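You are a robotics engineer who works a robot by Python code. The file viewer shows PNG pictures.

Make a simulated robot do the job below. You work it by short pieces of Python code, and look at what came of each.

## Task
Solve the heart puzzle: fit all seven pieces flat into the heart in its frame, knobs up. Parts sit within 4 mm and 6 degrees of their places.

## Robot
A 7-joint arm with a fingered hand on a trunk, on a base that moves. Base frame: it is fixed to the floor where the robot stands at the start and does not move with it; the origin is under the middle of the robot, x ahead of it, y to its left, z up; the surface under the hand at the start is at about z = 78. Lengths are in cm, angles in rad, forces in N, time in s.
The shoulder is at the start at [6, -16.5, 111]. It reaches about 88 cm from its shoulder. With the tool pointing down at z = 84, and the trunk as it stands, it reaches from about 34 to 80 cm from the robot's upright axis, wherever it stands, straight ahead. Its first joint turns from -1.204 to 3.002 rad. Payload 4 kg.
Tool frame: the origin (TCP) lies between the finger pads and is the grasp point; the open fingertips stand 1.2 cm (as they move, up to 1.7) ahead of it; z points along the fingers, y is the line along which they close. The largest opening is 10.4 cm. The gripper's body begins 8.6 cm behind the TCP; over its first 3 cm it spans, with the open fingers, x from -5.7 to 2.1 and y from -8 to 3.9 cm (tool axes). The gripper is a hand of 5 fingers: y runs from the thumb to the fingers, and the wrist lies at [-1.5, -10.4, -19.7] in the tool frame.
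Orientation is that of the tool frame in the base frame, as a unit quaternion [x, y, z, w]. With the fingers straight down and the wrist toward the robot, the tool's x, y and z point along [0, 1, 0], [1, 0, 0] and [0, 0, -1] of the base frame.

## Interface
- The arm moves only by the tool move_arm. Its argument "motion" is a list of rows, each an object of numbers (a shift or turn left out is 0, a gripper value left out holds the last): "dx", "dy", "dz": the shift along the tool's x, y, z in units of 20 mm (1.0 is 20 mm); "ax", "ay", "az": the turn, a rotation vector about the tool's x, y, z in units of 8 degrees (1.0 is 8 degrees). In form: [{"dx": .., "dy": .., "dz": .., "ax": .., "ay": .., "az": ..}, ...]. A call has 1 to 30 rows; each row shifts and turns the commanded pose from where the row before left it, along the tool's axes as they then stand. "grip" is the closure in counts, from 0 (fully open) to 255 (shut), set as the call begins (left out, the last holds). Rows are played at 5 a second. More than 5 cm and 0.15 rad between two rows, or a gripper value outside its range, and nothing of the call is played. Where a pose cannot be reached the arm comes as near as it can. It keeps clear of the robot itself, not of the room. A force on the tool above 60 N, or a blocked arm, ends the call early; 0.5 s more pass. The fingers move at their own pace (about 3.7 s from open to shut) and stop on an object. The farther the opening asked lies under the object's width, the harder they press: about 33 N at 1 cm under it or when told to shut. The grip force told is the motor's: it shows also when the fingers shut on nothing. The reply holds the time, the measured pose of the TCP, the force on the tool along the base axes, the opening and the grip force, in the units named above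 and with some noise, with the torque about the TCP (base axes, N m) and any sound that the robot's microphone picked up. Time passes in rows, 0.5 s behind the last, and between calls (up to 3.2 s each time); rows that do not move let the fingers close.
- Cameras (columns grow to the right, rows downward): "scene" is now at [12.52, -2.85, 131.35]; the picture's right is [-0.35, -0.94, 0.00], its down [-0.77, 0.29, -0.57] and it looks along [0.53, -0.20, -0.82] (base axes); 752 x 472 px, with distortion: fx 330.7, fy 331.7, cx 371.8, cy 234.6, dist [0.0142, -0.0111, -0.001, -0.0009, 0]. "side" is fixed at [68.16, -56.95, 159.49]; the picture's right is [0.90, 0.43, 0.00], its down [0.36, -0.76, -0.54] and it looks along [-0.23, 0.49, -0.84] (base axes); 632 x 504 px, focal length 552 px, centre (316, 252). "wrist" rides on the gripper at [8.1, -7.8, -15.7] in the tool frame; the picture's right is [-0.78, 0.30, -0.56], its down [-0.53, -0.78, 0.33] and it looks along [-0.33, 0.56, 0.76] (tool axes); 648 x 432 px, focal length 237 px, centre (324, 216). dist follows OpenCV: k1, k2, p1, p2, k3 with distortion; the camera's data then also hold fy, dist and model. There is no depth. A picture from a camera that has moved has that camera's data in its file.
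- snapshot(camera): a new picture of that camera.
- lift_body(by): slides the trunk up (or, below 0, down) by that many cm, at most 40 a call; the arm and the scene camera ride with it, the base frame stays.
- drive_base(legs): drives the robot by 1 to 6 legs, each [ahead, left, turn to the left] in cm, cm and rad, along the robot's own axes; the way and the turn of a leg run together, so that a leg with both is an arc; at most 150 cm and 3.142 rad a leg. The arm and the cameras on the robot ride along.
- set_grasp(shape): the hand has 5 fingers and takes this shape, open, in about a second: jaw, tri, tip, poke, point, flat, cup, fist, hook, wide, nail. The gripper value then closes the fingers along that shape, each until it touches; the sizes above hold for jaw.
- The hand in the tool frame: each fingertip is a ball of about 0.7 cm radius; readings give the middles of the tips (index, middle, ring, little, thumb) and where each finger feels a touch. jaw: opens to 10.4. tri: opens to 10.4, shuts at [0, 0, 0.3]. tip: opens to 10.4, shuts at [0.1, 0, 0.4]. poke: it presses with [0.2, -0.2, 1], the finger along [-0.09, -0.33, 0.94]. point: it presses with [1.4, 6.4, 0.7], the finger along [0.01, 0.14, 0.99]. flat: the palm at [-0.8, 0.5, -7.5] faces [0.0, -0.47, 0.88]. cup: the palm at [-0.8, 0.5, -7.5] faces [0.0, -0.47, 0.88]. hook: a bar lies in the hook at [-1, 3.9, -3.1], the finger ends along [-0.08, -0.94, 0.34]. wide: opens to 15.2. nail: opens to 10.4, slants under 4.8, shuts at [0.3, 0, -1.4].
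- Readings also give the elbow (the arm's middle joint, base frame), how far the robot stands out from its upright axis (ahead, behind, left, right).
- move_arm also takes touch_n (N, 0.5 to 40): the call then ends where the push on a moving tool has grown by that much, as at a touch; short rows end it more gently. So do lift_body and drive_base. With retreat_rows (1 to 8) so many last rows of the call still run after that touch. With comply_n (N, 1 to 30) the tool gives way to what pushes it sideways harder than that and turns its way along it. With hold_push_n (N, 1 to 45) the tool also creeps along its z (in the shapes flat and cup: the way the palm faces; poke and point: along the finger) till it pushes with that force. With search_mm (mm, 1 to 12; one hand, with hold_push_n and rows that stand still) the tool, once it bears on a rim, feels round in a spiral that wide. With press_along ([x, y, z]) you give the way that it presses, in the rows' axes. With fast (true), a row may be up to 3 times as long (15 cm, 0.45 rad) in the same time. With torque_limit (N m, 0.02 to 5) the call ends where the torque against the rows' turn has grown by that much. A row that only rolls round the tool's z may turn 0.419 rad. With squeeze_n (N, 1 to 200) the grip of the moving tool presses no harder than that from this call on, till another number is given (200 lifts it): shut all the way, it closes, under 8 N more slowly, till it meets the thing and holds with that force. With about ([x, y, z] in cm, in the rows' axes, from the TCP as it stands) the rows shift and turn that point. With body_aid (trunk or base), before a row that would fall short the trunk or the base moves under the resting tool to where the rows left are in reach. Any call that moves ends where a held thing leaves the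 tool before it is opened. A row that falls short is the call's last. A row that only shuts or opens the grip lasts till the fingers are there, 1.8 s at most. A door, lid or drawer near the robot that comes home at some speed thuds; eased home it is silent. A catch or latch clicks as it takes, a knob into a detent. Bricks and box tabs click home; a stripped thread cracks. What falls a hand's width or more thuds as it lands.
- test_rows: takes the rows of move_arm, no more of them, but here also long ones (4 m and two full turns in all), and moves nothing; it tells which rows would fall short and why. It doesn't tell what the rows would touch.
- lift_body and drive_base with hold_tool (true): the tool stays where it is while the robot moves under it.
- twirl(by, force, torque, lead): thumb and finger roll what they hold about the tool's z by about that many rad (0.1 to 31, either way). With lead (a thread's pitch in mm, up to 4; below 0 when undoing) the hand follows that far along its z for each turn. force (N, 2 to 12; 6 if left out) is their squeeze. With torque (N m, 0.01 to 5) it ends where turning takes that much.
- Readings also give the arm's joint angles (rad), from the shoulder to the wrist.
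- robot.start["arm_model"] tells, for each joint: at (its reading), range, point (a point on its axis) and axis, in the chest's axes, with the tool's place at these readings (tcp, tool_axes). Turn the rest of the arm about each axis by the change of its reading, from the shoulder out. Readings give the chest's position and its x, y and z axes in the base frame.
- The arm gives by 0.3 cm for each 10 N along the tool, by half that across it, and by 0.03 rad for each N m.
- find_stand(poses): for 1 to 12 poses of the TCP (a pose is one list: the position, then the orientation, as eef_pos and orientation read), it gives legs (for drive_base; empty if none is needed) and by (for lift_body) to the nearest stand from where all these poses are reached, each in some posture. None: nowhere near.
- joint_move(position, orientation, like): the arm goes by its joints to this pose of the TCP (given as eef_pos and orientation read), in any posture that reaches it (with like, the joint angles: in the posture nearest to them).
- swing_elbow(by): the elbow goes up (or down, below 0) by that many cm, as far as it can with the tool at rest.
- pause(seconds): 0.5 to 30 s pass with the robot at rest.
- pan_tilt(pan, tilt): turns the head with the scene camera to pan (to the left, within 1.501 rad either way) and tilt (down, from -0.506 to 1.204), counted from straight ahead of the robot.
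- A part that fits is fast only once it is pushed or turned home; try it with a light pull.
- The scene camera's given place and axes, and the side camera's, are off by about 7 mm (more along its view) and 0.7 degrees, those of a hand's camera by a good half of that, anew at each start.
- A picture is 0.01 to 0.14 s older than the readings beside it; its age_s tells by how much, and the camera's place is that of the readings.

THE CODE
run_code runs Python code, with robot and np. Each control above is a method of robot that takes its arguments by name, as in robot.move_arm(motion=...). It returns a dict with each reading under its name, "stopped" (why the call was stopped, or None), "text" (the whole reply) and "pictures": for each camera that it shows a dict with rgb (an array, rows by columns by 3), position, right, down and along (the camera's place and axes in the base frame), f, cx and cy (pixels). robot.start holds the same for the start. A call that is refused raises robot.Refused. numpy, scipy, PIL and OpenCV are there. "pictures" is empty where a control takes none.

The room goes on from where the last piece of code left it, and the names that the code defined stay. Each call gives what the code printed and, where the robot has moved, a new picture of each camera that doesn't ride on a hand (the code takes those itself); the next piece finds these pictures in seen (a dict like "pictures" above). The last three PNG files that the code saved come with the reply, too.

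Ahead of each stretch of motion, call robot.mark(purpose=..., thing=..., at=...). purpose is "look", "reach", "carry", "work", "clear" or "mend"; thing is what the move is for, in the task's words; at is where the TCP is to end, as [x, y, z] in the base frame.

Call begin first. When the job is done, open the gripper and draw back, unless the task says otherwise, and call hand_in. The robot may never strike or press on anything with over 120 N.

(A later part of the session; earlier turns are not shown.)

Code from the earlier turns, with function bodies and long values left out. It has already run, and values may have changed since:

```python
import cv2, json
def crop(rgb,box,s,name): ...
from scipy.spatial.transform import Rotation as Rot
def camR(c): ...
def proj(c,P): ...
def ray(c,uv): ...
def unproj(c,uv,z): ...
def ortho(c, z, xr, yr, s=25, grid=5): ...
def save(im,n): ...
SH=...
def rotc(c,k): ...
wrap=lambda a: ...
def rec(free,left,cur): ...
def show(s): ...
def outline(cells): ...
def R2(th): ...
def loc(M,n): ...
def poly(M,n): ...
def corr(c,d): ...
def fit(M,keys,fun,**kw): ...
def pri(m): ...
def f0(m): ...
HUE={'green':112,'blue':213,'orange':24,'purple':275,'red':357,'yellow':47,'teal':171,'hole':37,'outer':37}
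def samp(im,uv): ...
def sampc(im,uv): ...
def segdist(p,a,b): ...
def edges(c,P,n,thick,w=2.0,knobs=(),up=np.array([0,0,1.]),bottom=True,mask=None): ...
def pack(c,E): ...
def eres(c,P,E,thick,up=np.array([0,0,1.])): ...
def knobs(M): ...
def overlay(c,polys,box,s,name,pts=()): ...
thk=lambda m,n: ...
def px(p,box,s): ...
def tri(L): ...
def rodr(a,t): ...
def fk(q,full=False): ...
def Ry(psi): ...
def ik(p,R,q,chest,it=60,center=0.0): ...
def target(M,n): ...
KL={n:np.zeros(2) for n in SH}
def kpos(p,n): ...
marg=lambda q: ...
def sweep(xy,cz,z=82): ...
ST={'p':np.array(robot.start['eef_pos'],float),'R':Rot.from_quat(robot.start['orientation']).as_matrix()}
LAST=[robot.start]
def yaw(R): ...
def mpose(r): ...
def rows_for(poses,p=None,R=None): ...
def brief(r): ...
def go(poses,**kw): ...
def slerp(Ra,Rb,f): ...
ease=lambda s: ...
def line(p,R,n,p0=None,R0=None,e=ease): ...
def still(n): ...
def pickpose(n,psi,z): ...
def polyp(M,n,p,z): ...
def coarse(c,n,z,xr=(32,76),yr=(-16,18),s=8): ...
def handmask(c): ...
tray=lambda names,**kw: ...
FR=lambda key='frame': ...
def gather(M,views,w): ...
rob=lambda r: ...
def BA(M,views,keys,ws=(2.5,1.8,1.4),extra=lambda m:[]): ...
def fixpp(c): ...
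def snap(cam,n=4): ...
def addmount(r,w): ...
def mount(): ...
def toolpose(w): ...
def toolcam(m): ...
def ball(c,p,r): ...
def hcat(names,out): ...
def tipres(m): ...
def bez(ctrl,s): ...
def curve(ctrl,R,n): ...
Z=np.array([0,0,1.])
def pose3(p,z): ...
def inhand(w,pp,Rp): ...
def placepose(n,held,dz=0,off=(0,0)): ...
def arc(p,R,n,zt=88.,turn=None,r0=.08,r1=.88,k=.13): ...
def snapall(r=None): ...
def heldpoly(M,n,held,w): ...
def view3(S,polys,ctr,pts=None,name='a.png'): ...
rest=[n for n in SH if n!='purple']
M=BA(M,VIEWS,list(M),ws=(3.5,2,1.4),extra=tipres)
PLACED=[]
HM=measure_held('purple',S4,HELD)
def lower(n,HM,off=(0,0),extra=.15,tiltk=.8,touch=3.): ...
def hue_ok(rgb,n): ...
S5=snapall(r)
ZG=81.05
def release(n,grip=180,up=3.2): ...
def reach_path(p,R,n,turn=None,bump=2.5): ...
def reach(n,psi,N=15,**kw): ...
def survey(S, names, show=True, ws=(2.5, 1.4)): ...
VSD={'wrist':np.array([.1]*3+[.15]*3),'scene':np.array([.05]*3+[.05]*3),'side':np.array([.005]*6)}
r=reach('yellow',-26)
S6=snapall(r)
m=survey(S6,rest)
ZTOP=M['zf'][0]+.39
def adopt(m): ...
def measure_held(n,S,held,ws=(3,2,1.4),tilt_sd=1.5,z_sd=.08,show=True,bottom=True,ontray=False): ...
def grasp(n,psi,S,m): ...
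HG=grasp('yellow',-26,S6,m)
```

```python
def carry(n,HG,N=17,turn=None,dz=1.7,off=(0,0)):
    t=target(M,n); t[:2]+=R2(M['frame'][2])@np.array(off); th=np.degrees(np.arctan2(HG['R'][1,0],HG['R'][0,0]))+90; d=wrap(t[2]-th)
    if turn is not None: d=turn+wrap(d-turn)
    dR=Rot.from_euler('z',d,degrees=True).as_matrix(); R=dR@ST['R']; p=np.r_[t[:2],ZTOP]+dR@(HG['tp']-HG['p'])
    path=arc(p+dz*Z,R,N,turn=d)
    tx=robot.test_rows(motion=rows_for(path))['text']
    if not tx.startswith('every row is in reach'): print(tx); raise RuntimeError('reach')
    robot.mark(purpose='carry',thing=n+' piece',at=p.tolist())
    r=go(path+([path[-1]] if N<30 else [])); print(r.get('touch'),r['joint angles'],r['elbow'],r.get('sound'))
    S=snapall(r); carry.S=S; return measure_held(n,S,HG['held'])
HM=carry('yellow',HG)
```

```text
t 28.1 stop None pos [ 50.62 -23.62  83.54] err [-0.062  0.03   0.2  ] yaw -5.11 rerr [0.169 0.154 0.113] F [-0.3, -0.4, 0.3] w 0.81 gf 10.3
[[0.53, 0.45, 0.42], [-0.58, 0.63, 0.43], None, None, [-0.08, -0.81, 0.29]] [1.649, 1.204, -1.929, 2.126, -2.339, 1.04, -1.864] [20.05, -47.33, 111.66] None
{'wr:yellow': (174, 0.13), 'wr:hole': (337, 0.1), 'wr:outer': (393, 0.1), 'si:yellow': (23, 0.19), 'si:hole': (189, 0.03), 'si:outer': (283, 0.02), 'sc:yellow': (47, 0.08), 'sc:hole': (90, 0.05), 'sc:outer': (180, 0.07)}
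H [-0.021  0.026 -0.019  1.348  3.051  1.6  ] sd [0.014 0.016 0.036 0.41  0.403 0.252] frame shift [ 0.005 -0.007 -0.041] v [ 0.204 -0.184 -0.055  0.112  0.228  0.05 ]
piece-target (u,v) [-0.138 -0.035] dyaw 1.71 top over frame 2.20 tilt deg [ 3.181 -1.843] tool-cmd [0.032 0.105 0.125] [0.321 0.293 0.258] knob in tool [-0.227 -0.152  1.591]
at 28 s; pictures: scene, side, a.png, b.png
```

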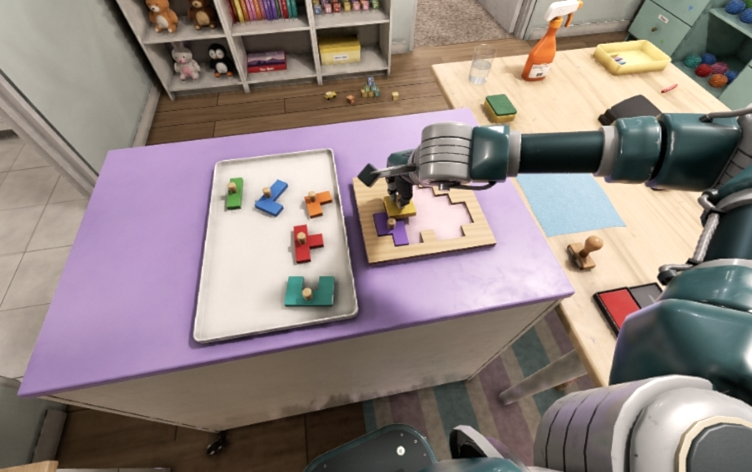

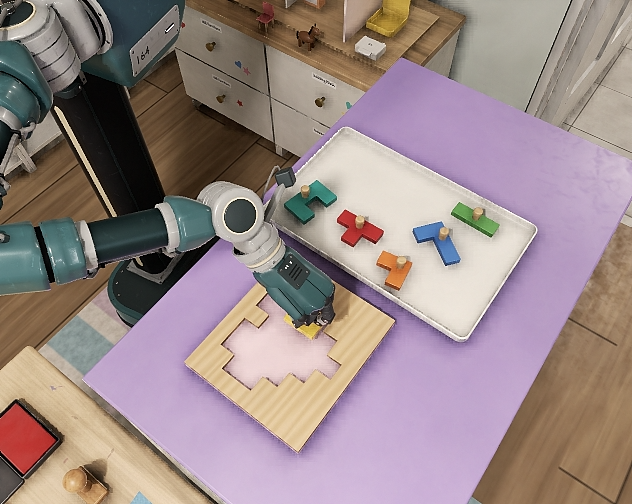

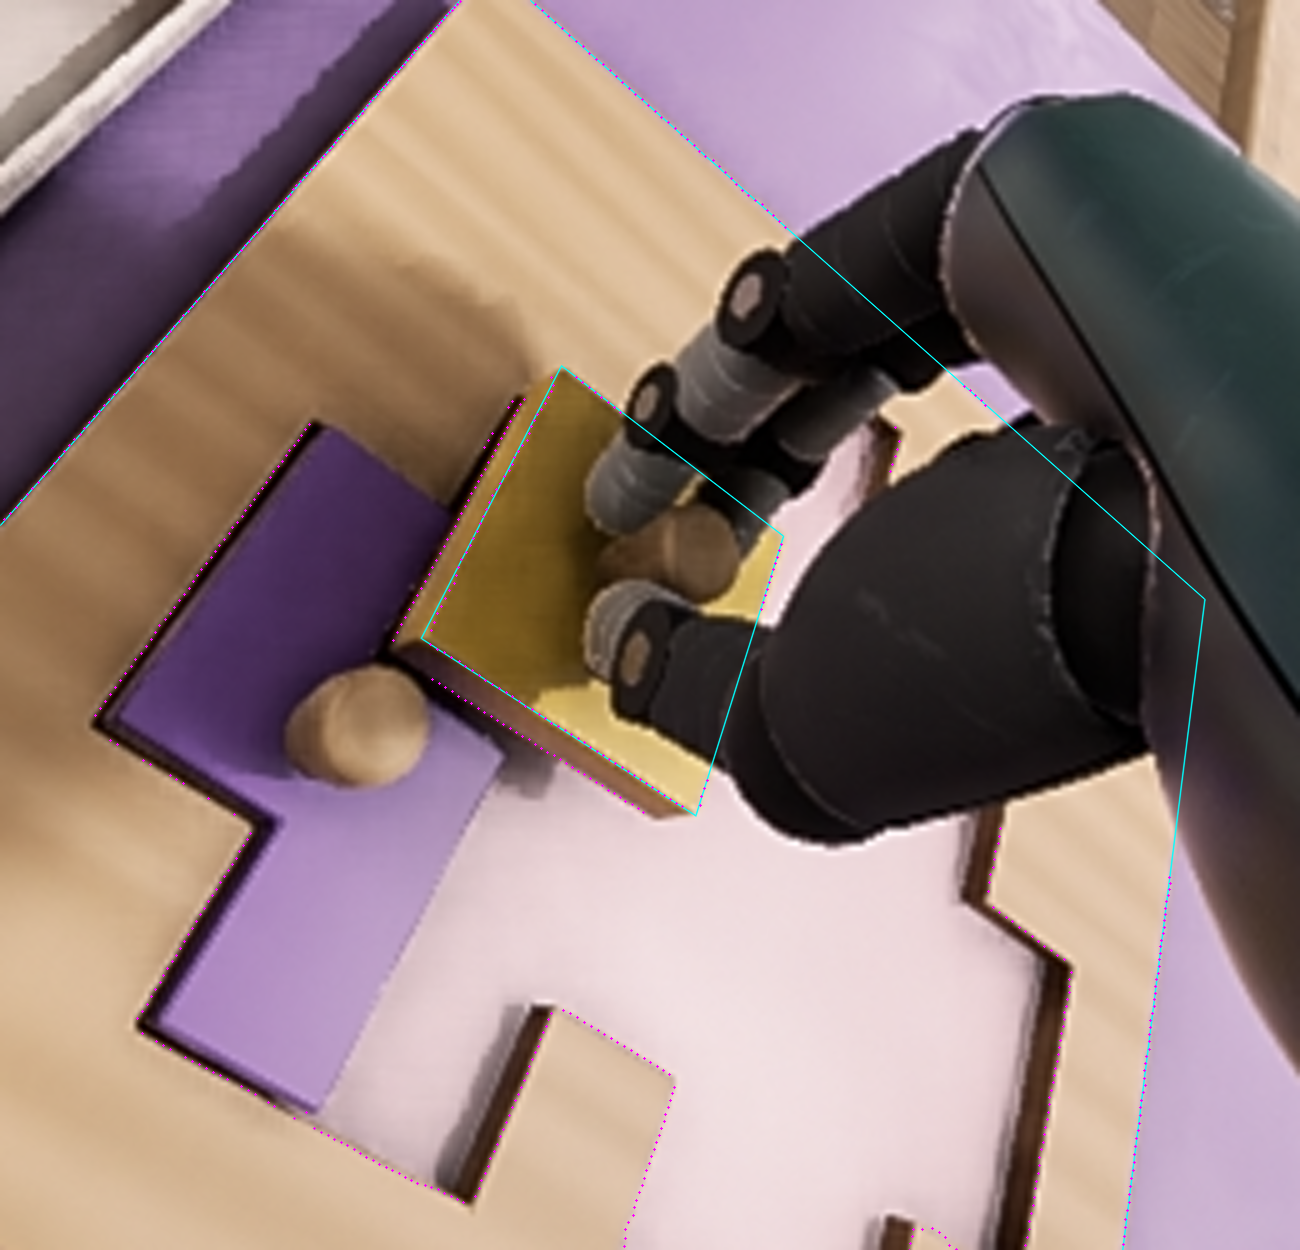

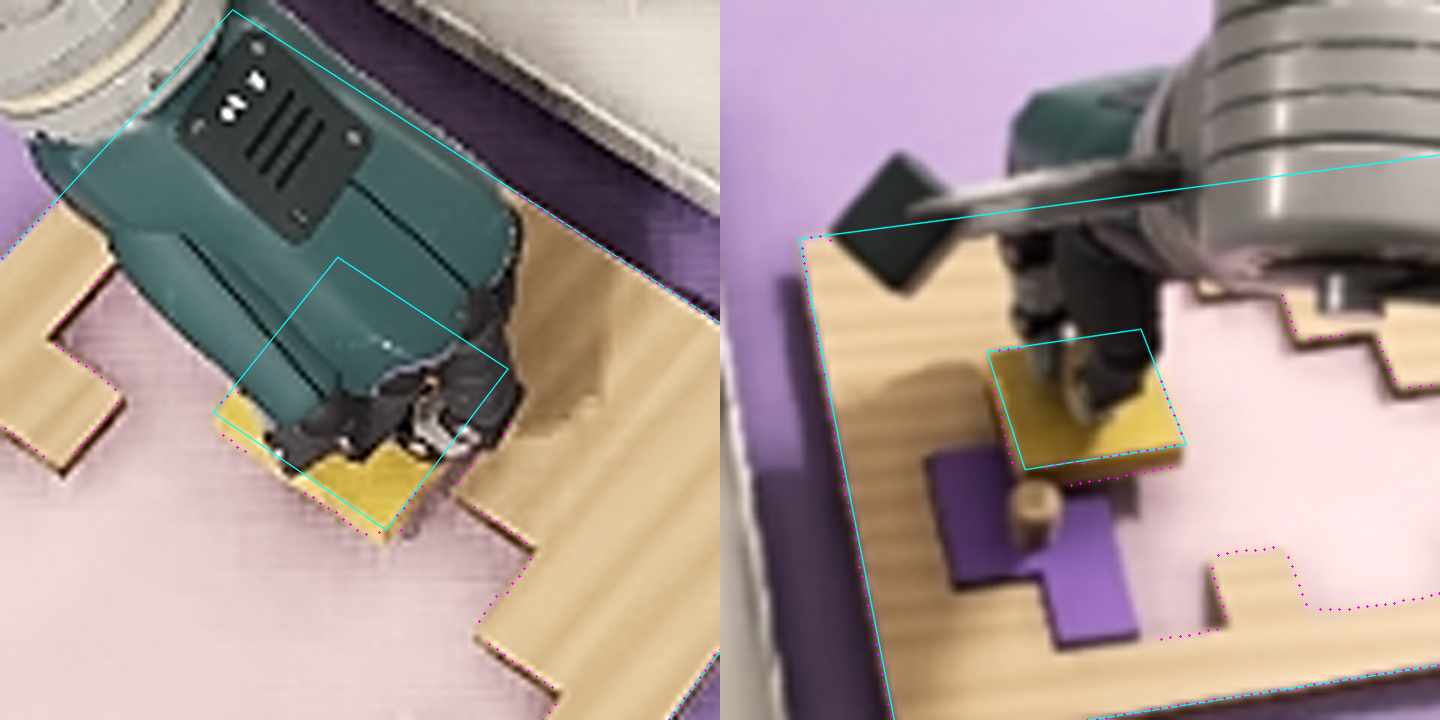

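```python
r=lower('yellow',HM,off=(0.02,0)); S=snapall(r); HM2=measure_held('yellow',S,HM['held'],bottom=False)
```

```text
t 30.8 stop stopped in row 11: the force on the tool changed by as much as was asked; the commanded pose now lies on the row's line, as far along as the tool got pos [ 50.59 -23.7   81.58] err [-0.034  0.076  0.195] yaw -6.86 rerr [-0.225  0.011  0.067] F [0.7, -0.3, 0.4] w 0.84 gf 9.8
mean F [0.41, -0.67, 3.25] [0.01, 0.01, 0.01] [[0.47, 0.34, 0.37], [-0.57, 0.61, 0.33], None, None, [-0.04, -0.89, 0.27]] None
{'wr:yellow': (64, 0.07), 'wr:hole': (353, 0.1), 'wr:outer': (379, 0.1), 'si:yellow': (17, 0.02), 'si:hole': (186, 0.05), 'si:outer': (304, 0.03), 'sc:yellow': (26, 0.11), 'sc:hole': (72, 0.09), 'sc:outer': (186, 0.07)}
H [-0.02   0.024 -0.024 -0.275  0.387 -0.096] sd [0.025 0.025 0.049 0.523 0.6   0.514] frame shift [ 0.008 -0.008 -0.055] v [ 0.066 -0.105 -0.112  0.183  0.294  0.137]
piece-target (u,v) [0.021 0.004] dyaw -0.14 top over frame 0.38 tilt deg [1.046 0.178] tool-cmd [0.093 0.012 0.09 ] [0.25  0.314 0.138] knob in tool [-0.205 -0.175  1.613]
at 31 s; pictures: scene, side, a.png, b.png
```

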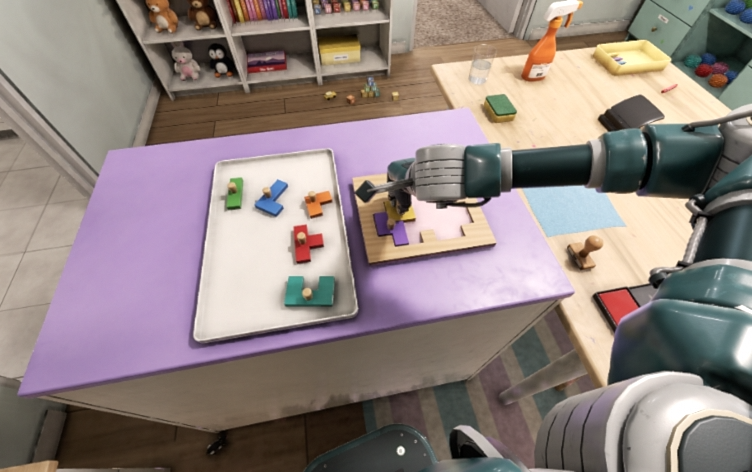

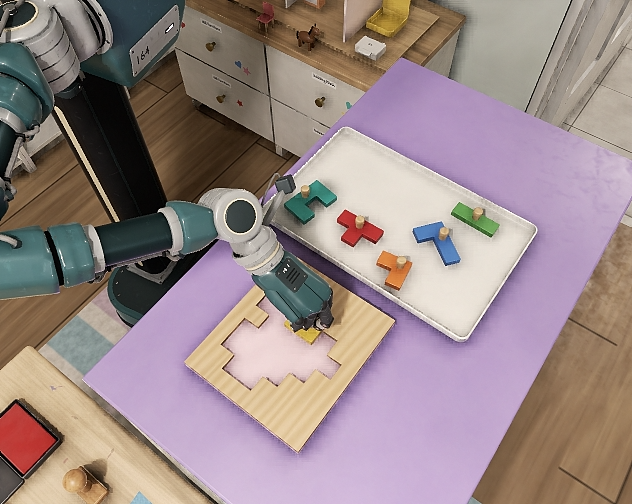

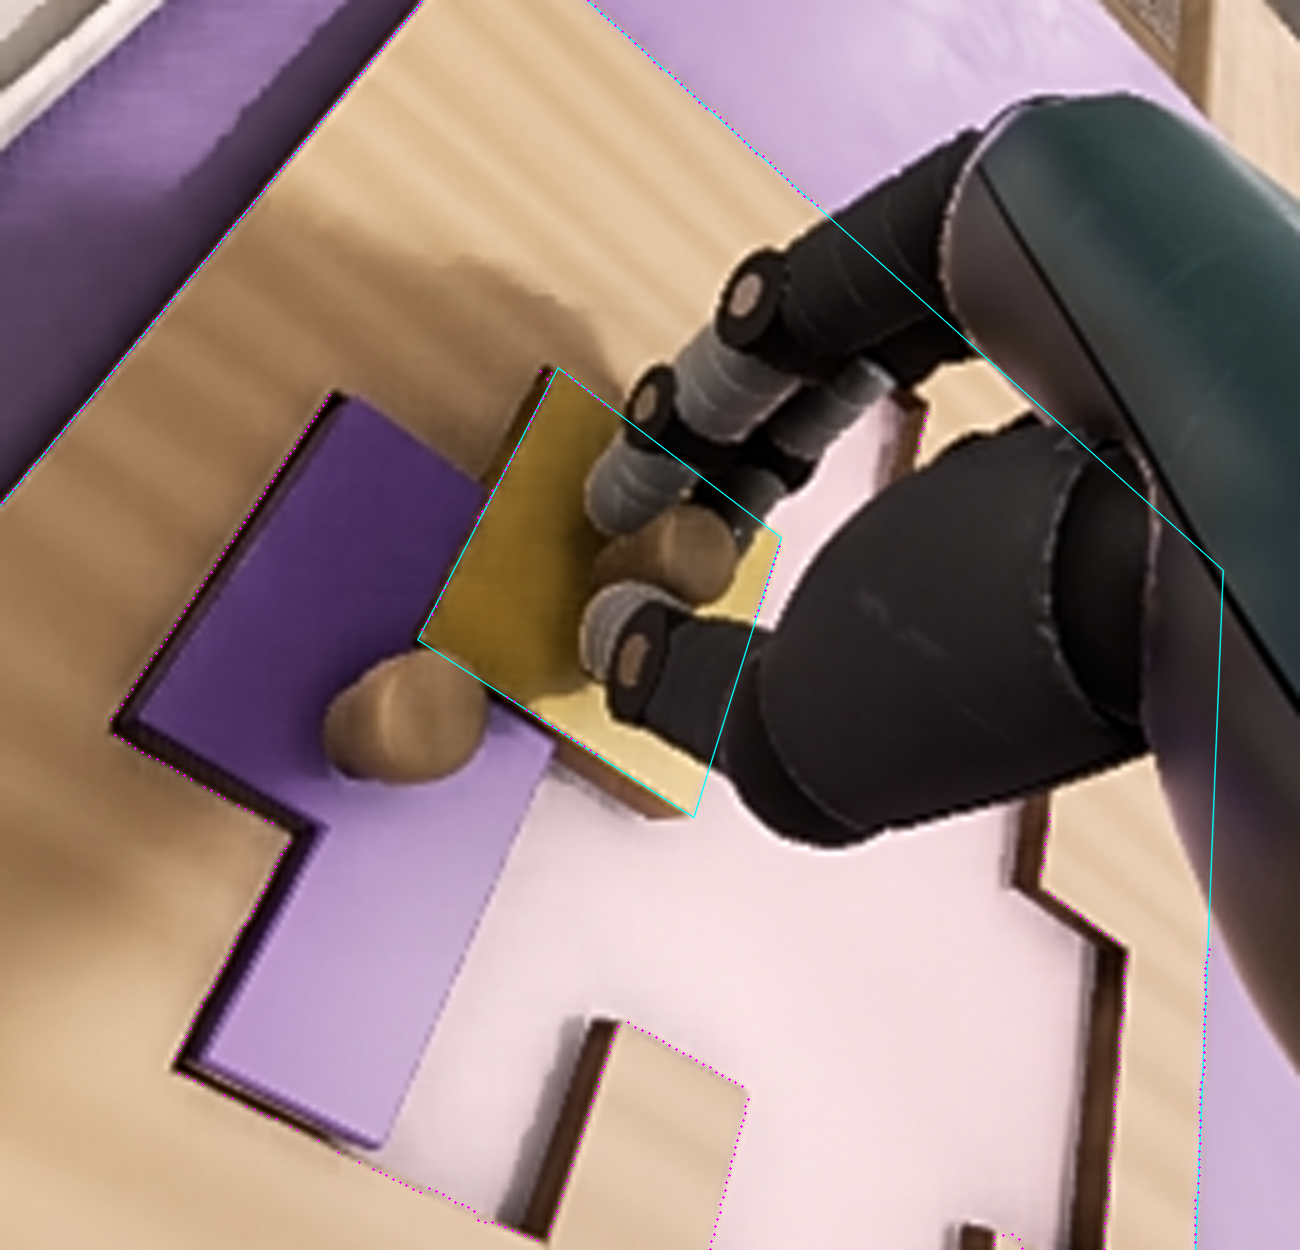

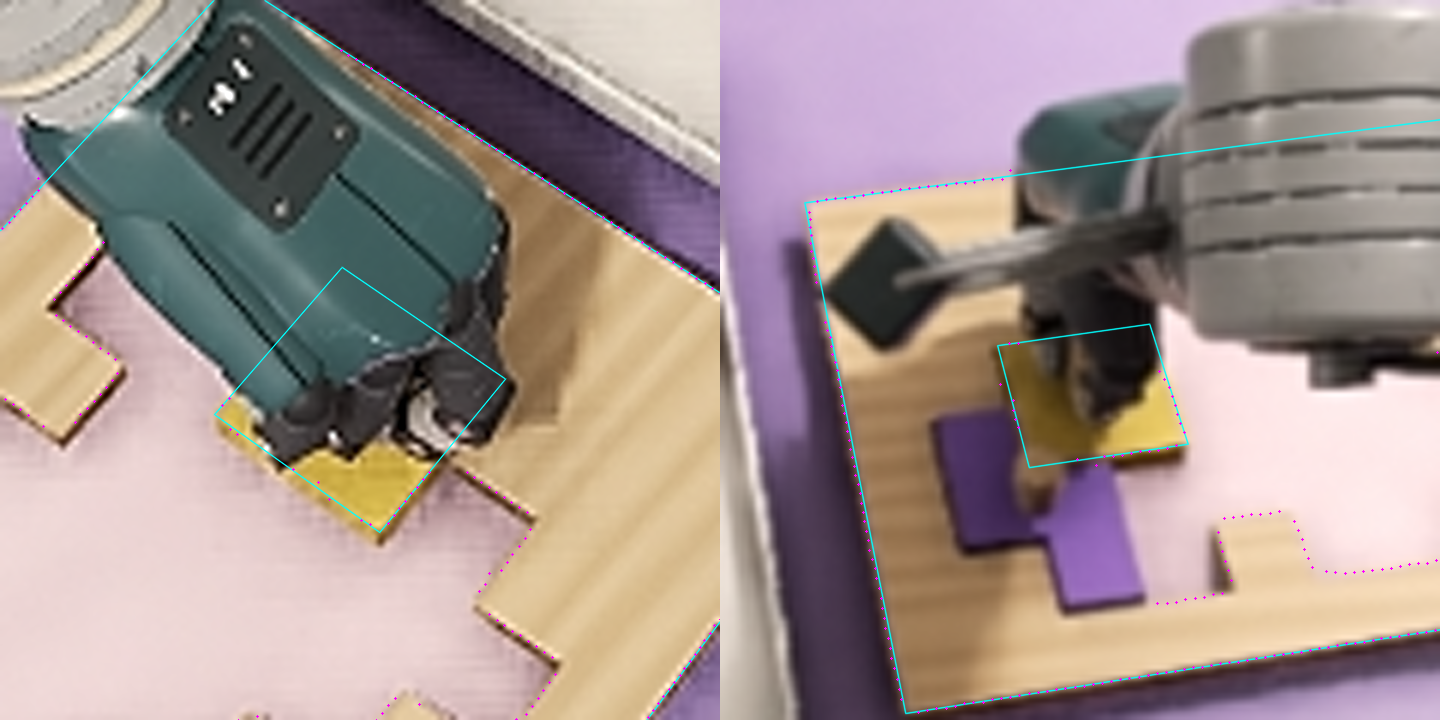

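```python
def go(poses,**kw):
    p0,R0=ST['p'],ST['R']
    r=robot.move_arm(motion=rows_for(poses),**kw); LAST.append(r)
    ST['p'],ST['R']=np.array(poses[-1][0],float),poses[-1][1]; brief(r)
    if r['stopped']:
        import re
        mm=re.search(r'row (\d+)',r['stopped'])
        if mm and "row's line" in r['stopped']:
            i=int(mm.group(1)); PP=[(p0,R0)]+list(poses); (a,Ra),(b,Rb)=PP[i-1],PP[i]
            f=np.clip((mpose(r)[0]-a)@(b-a)/max((b-a)@(b-a),1e-9),-3,1); ST['p']=a+(b-a)*f; ST['R']=slerp(Ra,Rb,max(f,0))
        else: ST['p'],ST['R']=mpose(r)
    return r
ST['p']=np.array([50.624,-23.776,81.45])
for psi in (30,40,50,60):
    p,R=pickpose('teal',psi,ZG); t=target(M,'teal'); q=np.r_[t[:2],81.6]
    path=[(ST['p']+3.2*Z,ST['R']),(p+3.6*Z,R),(p,R),(p+7*Z,R)]+[(p+(q-p)*f+7*Z,Ry(psi-172*f)) for f in np.linspace(0,1,9)[1:]]+[(q,Ry(psi-172))]
    o=robot.test_rows(motion=rows_for(path)); print(psi,o['text'][:400])
    qq=np.array(LAST[-1]['joint angles']); pp,RR=ST['p'],ST['R']
    for i,(a,Ra) in enumerate(path):
        for f in (.33,.66,1): qq,e=ik(pp+(a-pp)*f,slerp(RR,Ra,f),qq,np.array([.6,-.2,111]),12,.03)
        pp,RR=a,Ra
        if i in(2,7,len(path)-1): print('   ',qq,round(marg(qq),2),fk(qq,True)[2][3]+[.6,-.2,111])
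```

```text
30 every row is in reach
fingertips at the last pose, as now bent (base frame): [[45.6, -28.3, 81.5], [44.3, -27.2, 81.4], [44.3, -25.0, 88.4], [43.7, -23.9, 88.9], [46.7, -26.4, 81.6]]
    [ 1.503  0.762 -1.919  2.391 -2.548  1.137 -1.77 ] 0.12 [ 32.084 -38.686 108.683]
    [ 1.678  0.731 -1.797  2.293 -1.986  1.931 -0.645] 0.08 [ 32.791 -37.816 113.524]
    [ 1.78   0.766 -2.173  1.651 -1.352  1.75   0.131] 0.26 [ 31.588 -38.964 115.327]
40 every row is in reach
fingertips at the last pose, as now bent (base frame): [[45.8, -28.3, 81.5], [44.3, -27.4, 81.4], [44.0, -25.2, 88.4], [43.1, -24.3, 88.9], [46.6, -26.2, 81.6]]
    [ 1.519  0.81  -1.926  2.368 -2.486  0.983 -1.982] 0.15 [ 31.012 -39.919 109.128]
    [ 1.669  0.785 -1.792  2.349 -2.084  1.873 -0.813] 0.13 [ 31.626 -39.229 113.174]
    [ 1.768  0.779 -2.147  1.714 -1.459  1.768  0.032] 0.24 [ 31.365 -39.271 115.015]
50 every row is in reach
fingertips at the last pose, as now bent (base frame): [[45.9, -28.2, 81.5], [44.3, -27.6, 81.4], [43.6, -25.5, 88.4], [42.7, -24.8, 88.9], [46.4, -26.0, 81.6]]
    [ 1.545  0.842 -1.942  2.334 -2.378  0.837 -2.22 ] 0.18 [ 30.289 -40.704 109.769]
    [ 1.674  0.846 -1.802  2.397 -2.167  1.787 -0.983] 0.12 [ 30.184 -40.751 113.121]
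    [ 1.754  0.799 -2.12   1.781 -1.57   1.783 -0.072] 0.22 [ 30.989 -39.742 114.632]
60 every row is in reach
fingertips at the last pose, as now bent (base frame): [[46.1, -28.1, 81.5], [44.4, -27.8, 81.4], [43.4, -25.9, 88.4], [42.3, -25.3, 88.9], [46.2, -25.9, 81.6]]
    [ 1.59   0.853 -1.979  2.29  -2.218  0.706 -2.49 ] 0.22 [ 30.032 -40.989 110.77 ]
    [ 1.704  0.912 -1.839  2.434 -2.23   1.668 -1.149] 0.08 [ 28.485 -42.282 113.546]
    [ 1.748  0.821 -2.108  1.85  -1.678  1.784 -0.181] 0.22 [ 30.505 -40.28  114.416]
at 31 s; pictures: scene, side
```

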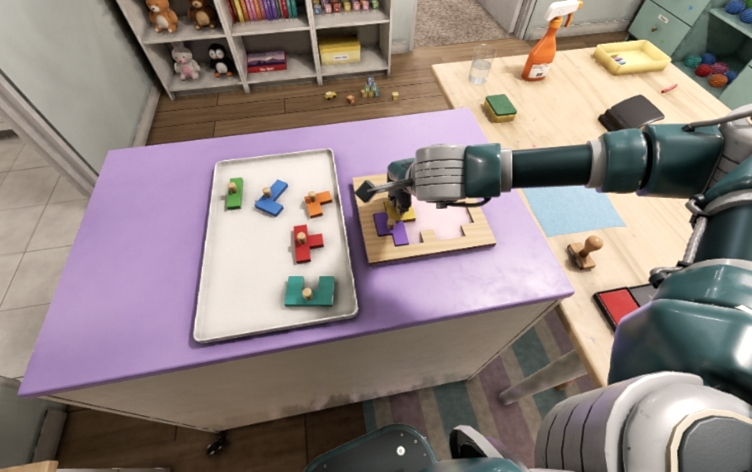

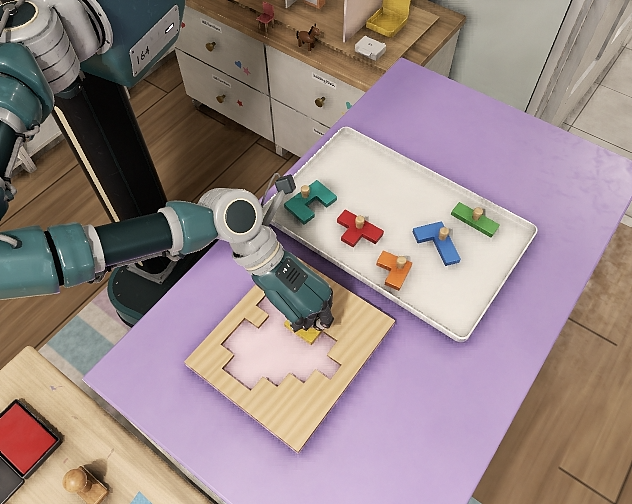

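```python
def arc(p,R,n,zt=88.,turn=None):
    a=ST['p']; Ra=ST['R']; turn=wrap(yaw(R)-yaw(Ra)) if turn is None else turn
    Rz=lambda t:Rot.from_euler('z',t,degrees=True).as_matrix(); Rb=Rz(-turn)@R; out=[]
    cl=lambda s,lo,hi:np.clip((s-lo)/(hi-lo),0,1)
    def trap(s,a=.15 if abs(turn)>120 else .25): return s*s/(2*a*(1-a)) if s<a else (1-(1-s)**2/(2*a*(1-a)) if s>1-a else (s-a/2)/(1-a))
    for i in range(1,n+1):
        h=ease(cl(i,2,n-2.5)); up=ease(cl(i,0,5)); dn=ease(cl(i,n-(4.5 if abs(turn)>120 else 5.2),n)); f=trap(cl(i,2,n-2.5))
        q=a+(p-a)*h; q[2]=a[2]+(zt-a[2])*up+(p[2]-zt)*dn
        out.append((q,Rz(turn*f)@slerp(Ra,Rb,f)))
    return out
def done(n,HM2):
    PLACED.append(n); rest.remove(n); M['P'+n]=np.r_[HM2['p'][:2],wrap(np.degrees(np.arctan2(HM2['R'][1,0],HM2['R'][0,0]))+90)]
release('yellow'); done('yellow',HM2)
r=reach('teal',45,N=14); S=snapall(r); m=survey(S,rest)
```

```text
t 33.9 stop None pos [ 50.56 -23.95  84.92] err [-0.064 -0.174  0.27 ] yaw -7.02 rerr [ 0.004 -0.002 -0.162] F [-0.7, 0.1, -0.2] w 3.23 gf 0.1
t 37.0 stop None pos [38.82 -0.99 85.  ] err [-0.139  0.128  0.35 ] yaw 44.97 rerr [ 0.212 -0.088 -0.028] F [-0.3, 0.4, 0.1] w 3.23 gf 0.0
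[1.646, 0.833, -1.906, 2.389, -2.304, 0.934, -2.114] [30.07, -40.5, 111.94]
green moved [-0.003 -0.003  0.161] {'si': (87, 0.06), 'sc': (43, 0.09)}
blue moved [-0.007  0.    -0.051] {'si': (108, 0.07), 'sc': (85, 0.13)}
orange moved [0.004 0.017 0.256] {'si': (78, 0.07), 'sc': (52, 0.2)}
red moved [ 0.023  0.004 -0.237] {'wr': (25, 0.07), 'si': (95, 0.07)}
teal moved [ 0.003 -0.001  0.299] {'wr': (70, 0.23), 'si': (123, 0.07), 'sc': (51, 0.19)}
frame moved [-0.001 -0.005 -0.001] {'wr': (82, 0.05), 'si': (353, 0.02), 'sc': (137, 0.07)}
Ppurple off (u,v) [0.036 0.005] -0.63 {'wr': (48, 0.11), 'si': (75, 0.24), 'sc': (5, 0.18)}
Pyellow off (u,v) [0.096 0.021] -0.26 {'wr': (37, 0.11), 'si': (80, 0.05)}
zq-zf [0.401] {'wrist': array([ 0.011,  0.015, -0.066, -0.002,  0.112,  0.257]), 'side': array([ 0., -0., -0., -0., -0., -0.]), 'scene': array([-0.001, -0.001,  0.024, -0.001, -0.003, -0.009])}
at 37 s; pictures: scene, side, a.png, b.png
```

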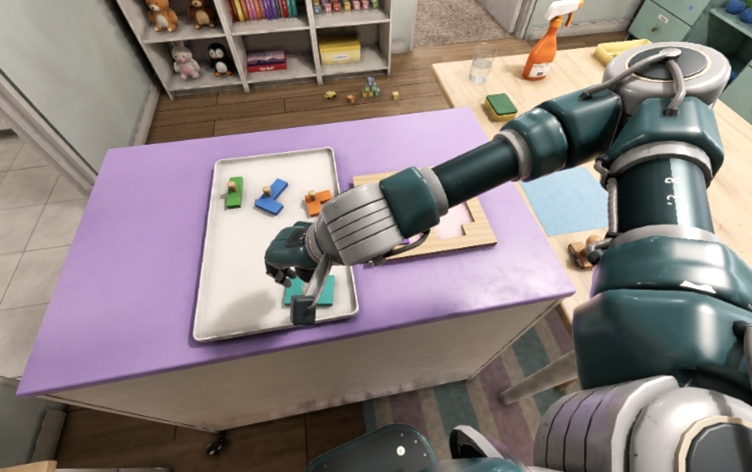

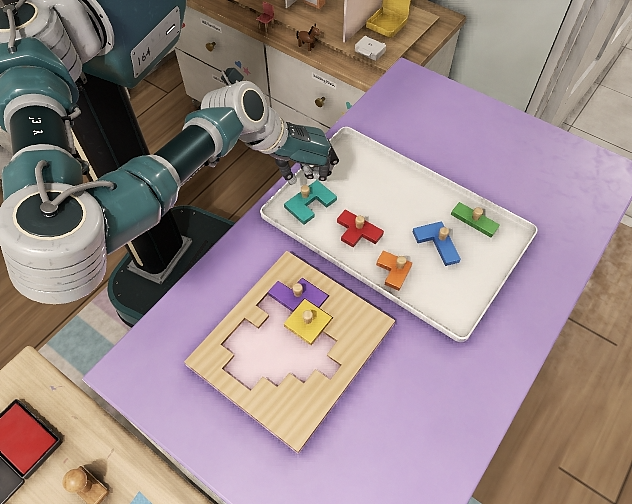

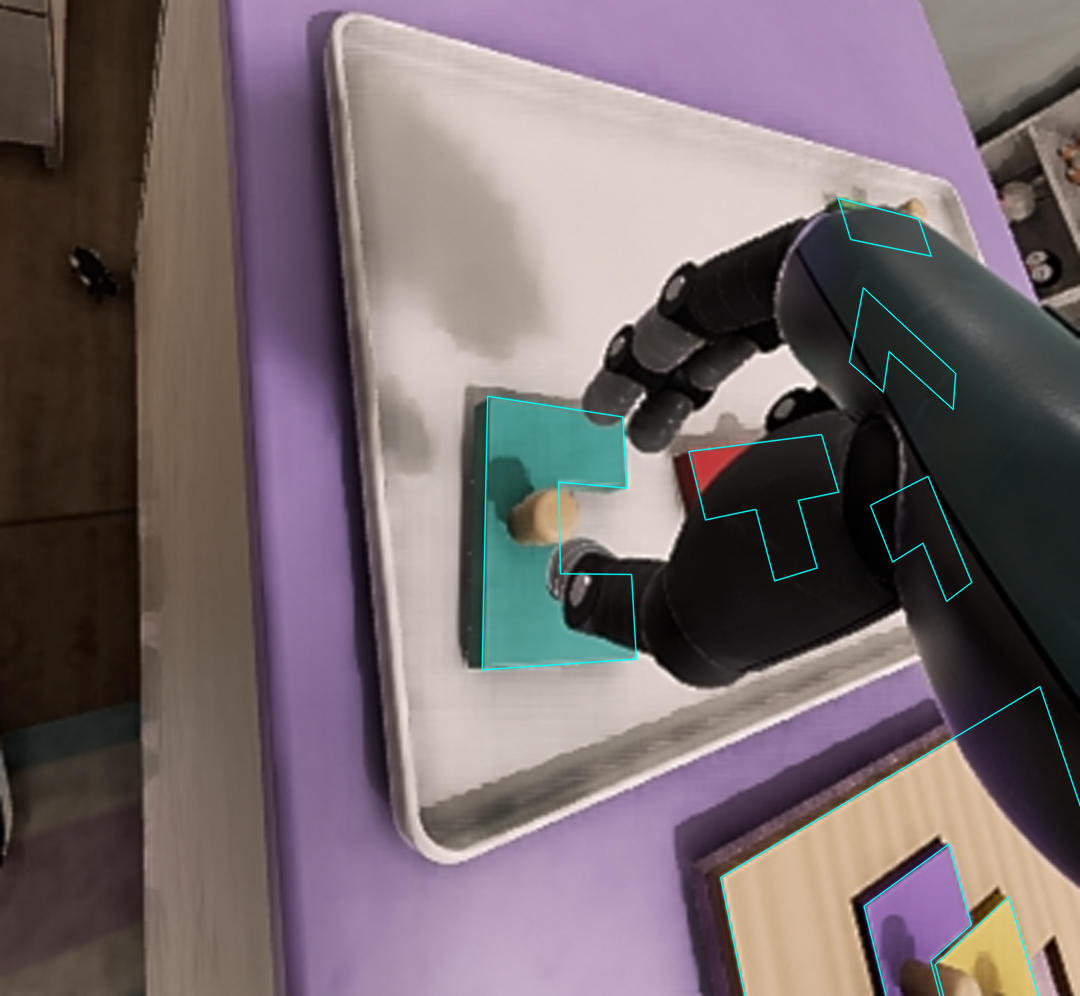

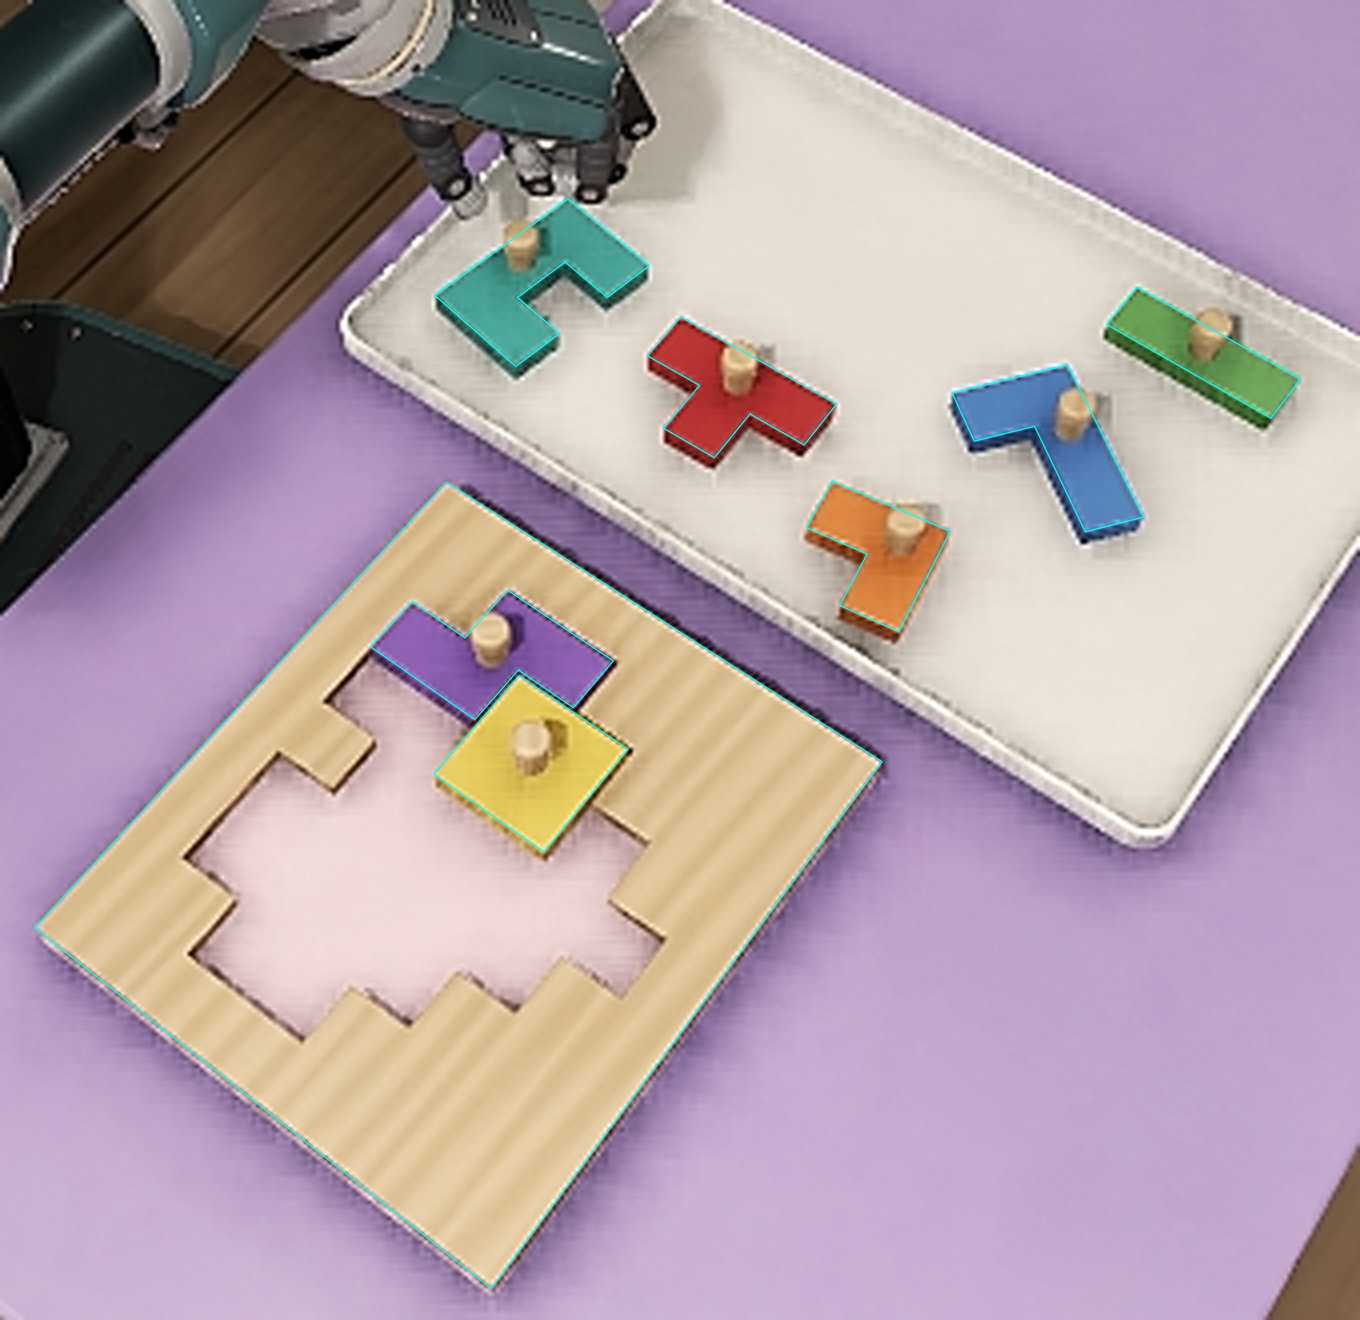

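```python
adopt(m); ST['p']=ST['p']+.2*Z
HG=grasp('teal',45,S,m)
```

```text
tool-cmd by vision [-0.04   0.12   0.002]
t 38.5 stop None pos [38.75 -1.34 81.19] err [-0.252 -0.101  0.142] yaw 44.97 rerr [ 0.318 -0.132 -0.028] F [0.4, 0.3, 0.5] w 3.23 gf 0.1
t 40.6 stop None pos [38.75 -1.38 81.15] err [-0.252 -0.141  0.102] yaw 44.82 rerr [ 0.212 -0.088 -0.178] F [0.2, 1.4, 0.9] w 0.85 gf 8.4
[[0.86, 0.89, 0.44], [-0.91, 1.11, 0.4], [-2.45, -0.7, -6.02], [-3.64, -0.76, -6.67], [0.16, -1.32, 0.3]] [[0.53, 0.63, 0.35], [-0.43, 0.69, 0.33], None, None, [0.02, -0.65, 0.32]] [0.24, -0.08, 0.17]
{'wr:teal': (63, 0.19), 'wr:hole': (30, 0.09), 'wr:outer': (59, 0.07), 'si:teal': (103, 0.1), 'si:hole': (185, 0.03), 'si:outer': (353, 0.02), 'sc:teal': (13, 0.16), 'sc:hole': (65, 0.05), 'sc:outer': (176, 0.09)}
H [ 0.129  0.174  0.036 -0.251  0.421 -1.913] sd [0.034 0.022 0.038 0.553 0.627 0.344] frame shift [ 0.002 -0.004  0.016] v [ 0.005 -0.071  0.029  0.128  0.187  0.044]
piece-target (u,v) [-24.033 -11.493] dyaw 168.00 top over frame -0.20 tilt deg [0.575 0.114] tool-cmd [-0.091  0.003 -0.035] [0.125 0.153 0.013] knob in tool [-0.188  0.014  1.539]
at 41 s; pictures: scene, side, a.png, b.png
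```

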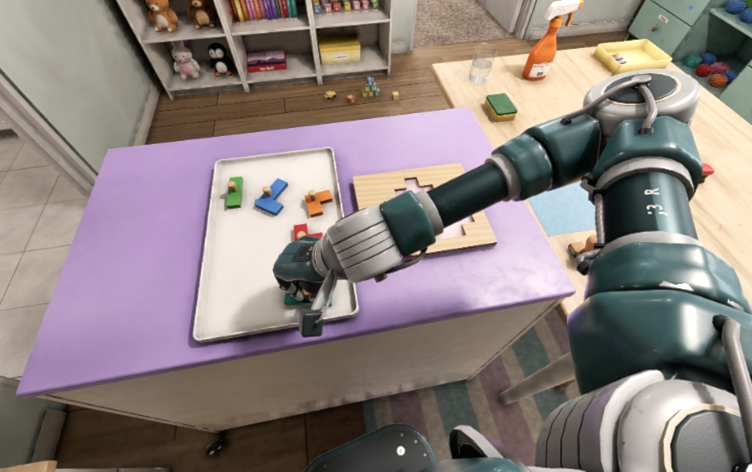

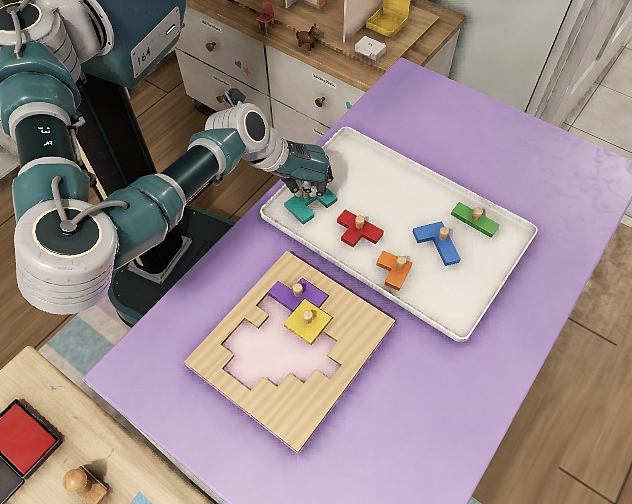

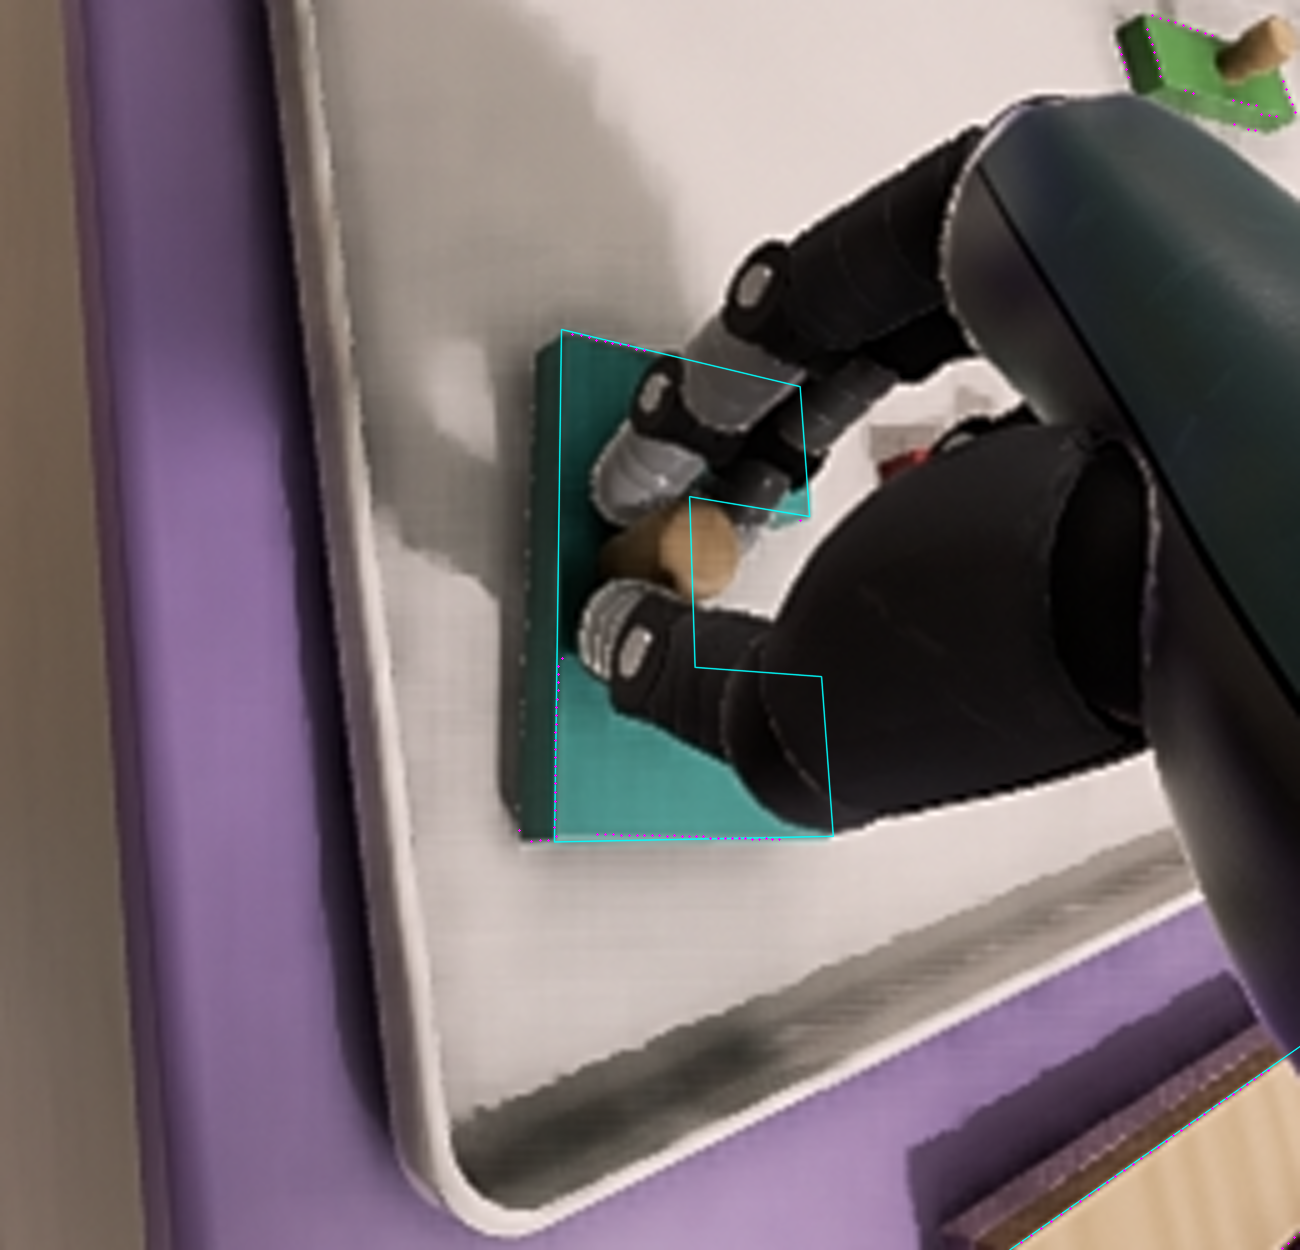

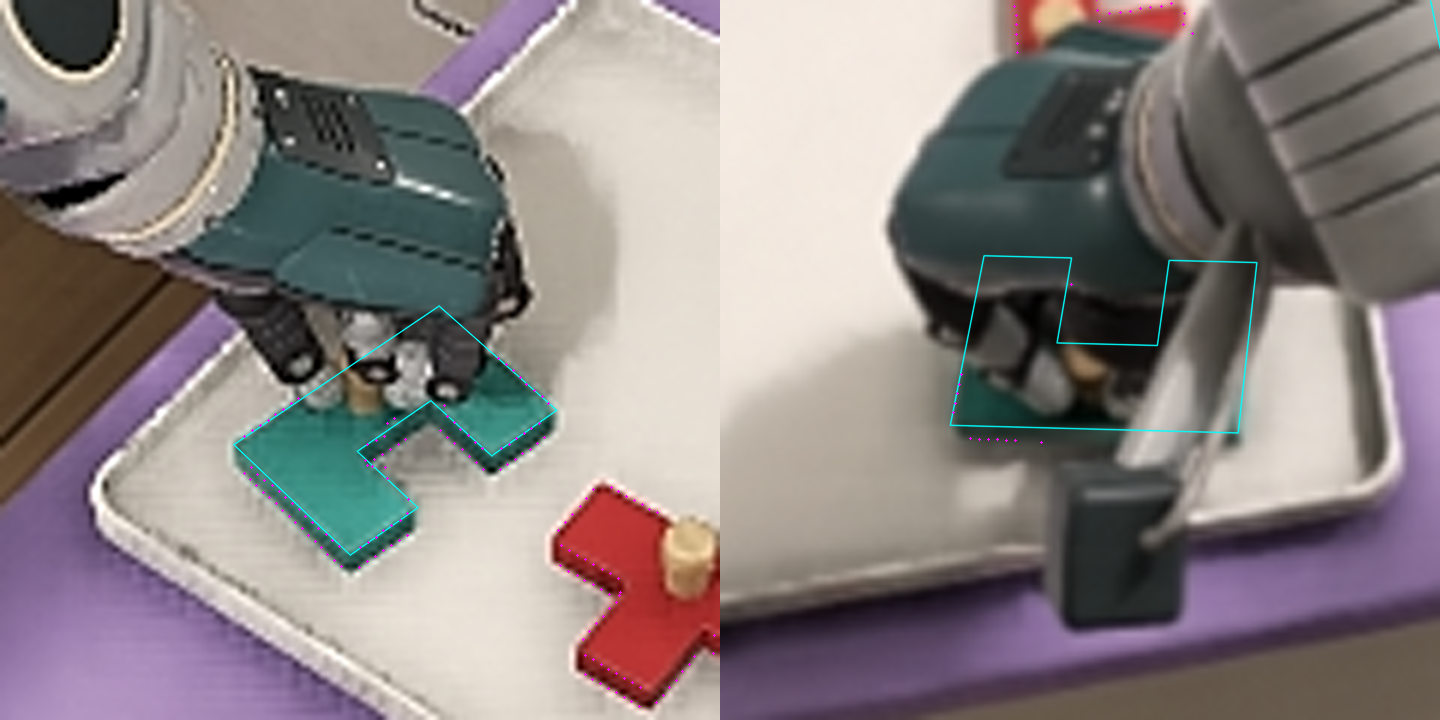

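```python
_hm=np.zeros((432,648),np.uint8)
for P in ([(975,128),(790,245),(745,245),(718,310),(678,355),(632,385),(620,425),(585,480),(592,530),(640,540),(690,505),(740,555),(785,515),(822,470),(880,410),(920,385),(985,360)],[(1030,405),(950,425),(880,480),(800,545),(770,620),(690,605),(630,580),(580,620),(590,670),(620,715),(725,765),(770,825),(840,845),(1160,760)]):
    cv2.fillPoly(_hm,[np.round(px(P,(190,150),5)).astype(np.int32)],1)
cv2.fillPoly(_hm,[np.array([(379,190),(390,170),(418,168),(575,270),(648,266),(648,432),(495,432),(490,396),(450,365),(417,303),(400,240),(380,215)],np.int32)],1)
HMASK=cv2.dilate(_hm,np.ones((7,7),np.uint8))>0
_handmask=handmask
def handmask(c): return HMASK if LAST[-1]['gripper_width']<1.5 else _handmask(c)
def hue_ok(rgb,n):
    hsv=cv2.cvtColor((rgb.reshape(-1,1,3)/255).astype(np.float32),cv2.COLOR_RGB2HSV)[:,0]
    tol={'orange':10,'yellow':9,'hole':16,'outer':16,'teal':14}.get(n,20)
    smin={'hole':.15,'outer':.15,'orange':.3,'yellow':.33,'red':.2}.get(n,.1)
    return (np.abs(wrap(hsv[:,0]-HUE[n]))<tol)&(hsv[:,1]>smin)&(hsv[:,2]>(.4 if n in('hole','outer') else .13))
HM=carry('teal',HG,N=30,turn=-170,dz=1.9)
```

```text
t 47.1 stop None pos [ 45.9  -27.28  83.43] err [ 0.136 -0.021 -0.077] yaw -122.99 rerr [0.    0.    0.021] F [0.7, -0.3, -0.5] w 1.01 gf 10.2
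[[0.45, 0.64, 0.2], [-0.57, 0.69, 0.27], None, None, [-0.13, -0.74, 0.33]] [1.791, 0.801, -2.11, 1.782, -1.541, 1.813, -0.07] [30.42, -39.78, 115.82] None
{'wr:teal': (167, 0.24), 'wr:hole': (383, 0.14), 'wr:outer': (497, 0.1), 'si:teal': (70, 0.15), 'si:hole': (143, 0.09), 'si:outer': (282, 0.03), 'sc:teal': (69, 0.11), 'sc:hole': (70, 0.1), 'sc:outer': (232, 0.07)}
H [-0.053  0.042  0.027 -2.101 -1.215  0.804] sd [0.015 0.01  0.025 0.451 0.563 0.244] frame shift [ 0.002  0.002 -0.055] v [ 0.135 -0.285 -0.046  0.04   0.418  0.14 ]
piece-target (u,v) [0.084 0.141] dyaw 1.20 top over frame 2.31 tilt deg [-1.919  1.565] tool-cmd [ 0.174 -0.153 -0.009] [ 0.192 -0.337  0.358] knob in tool [-0.256  0.007  1.512]
at 47 s; pictures: scene, side, a.png, b.png
```

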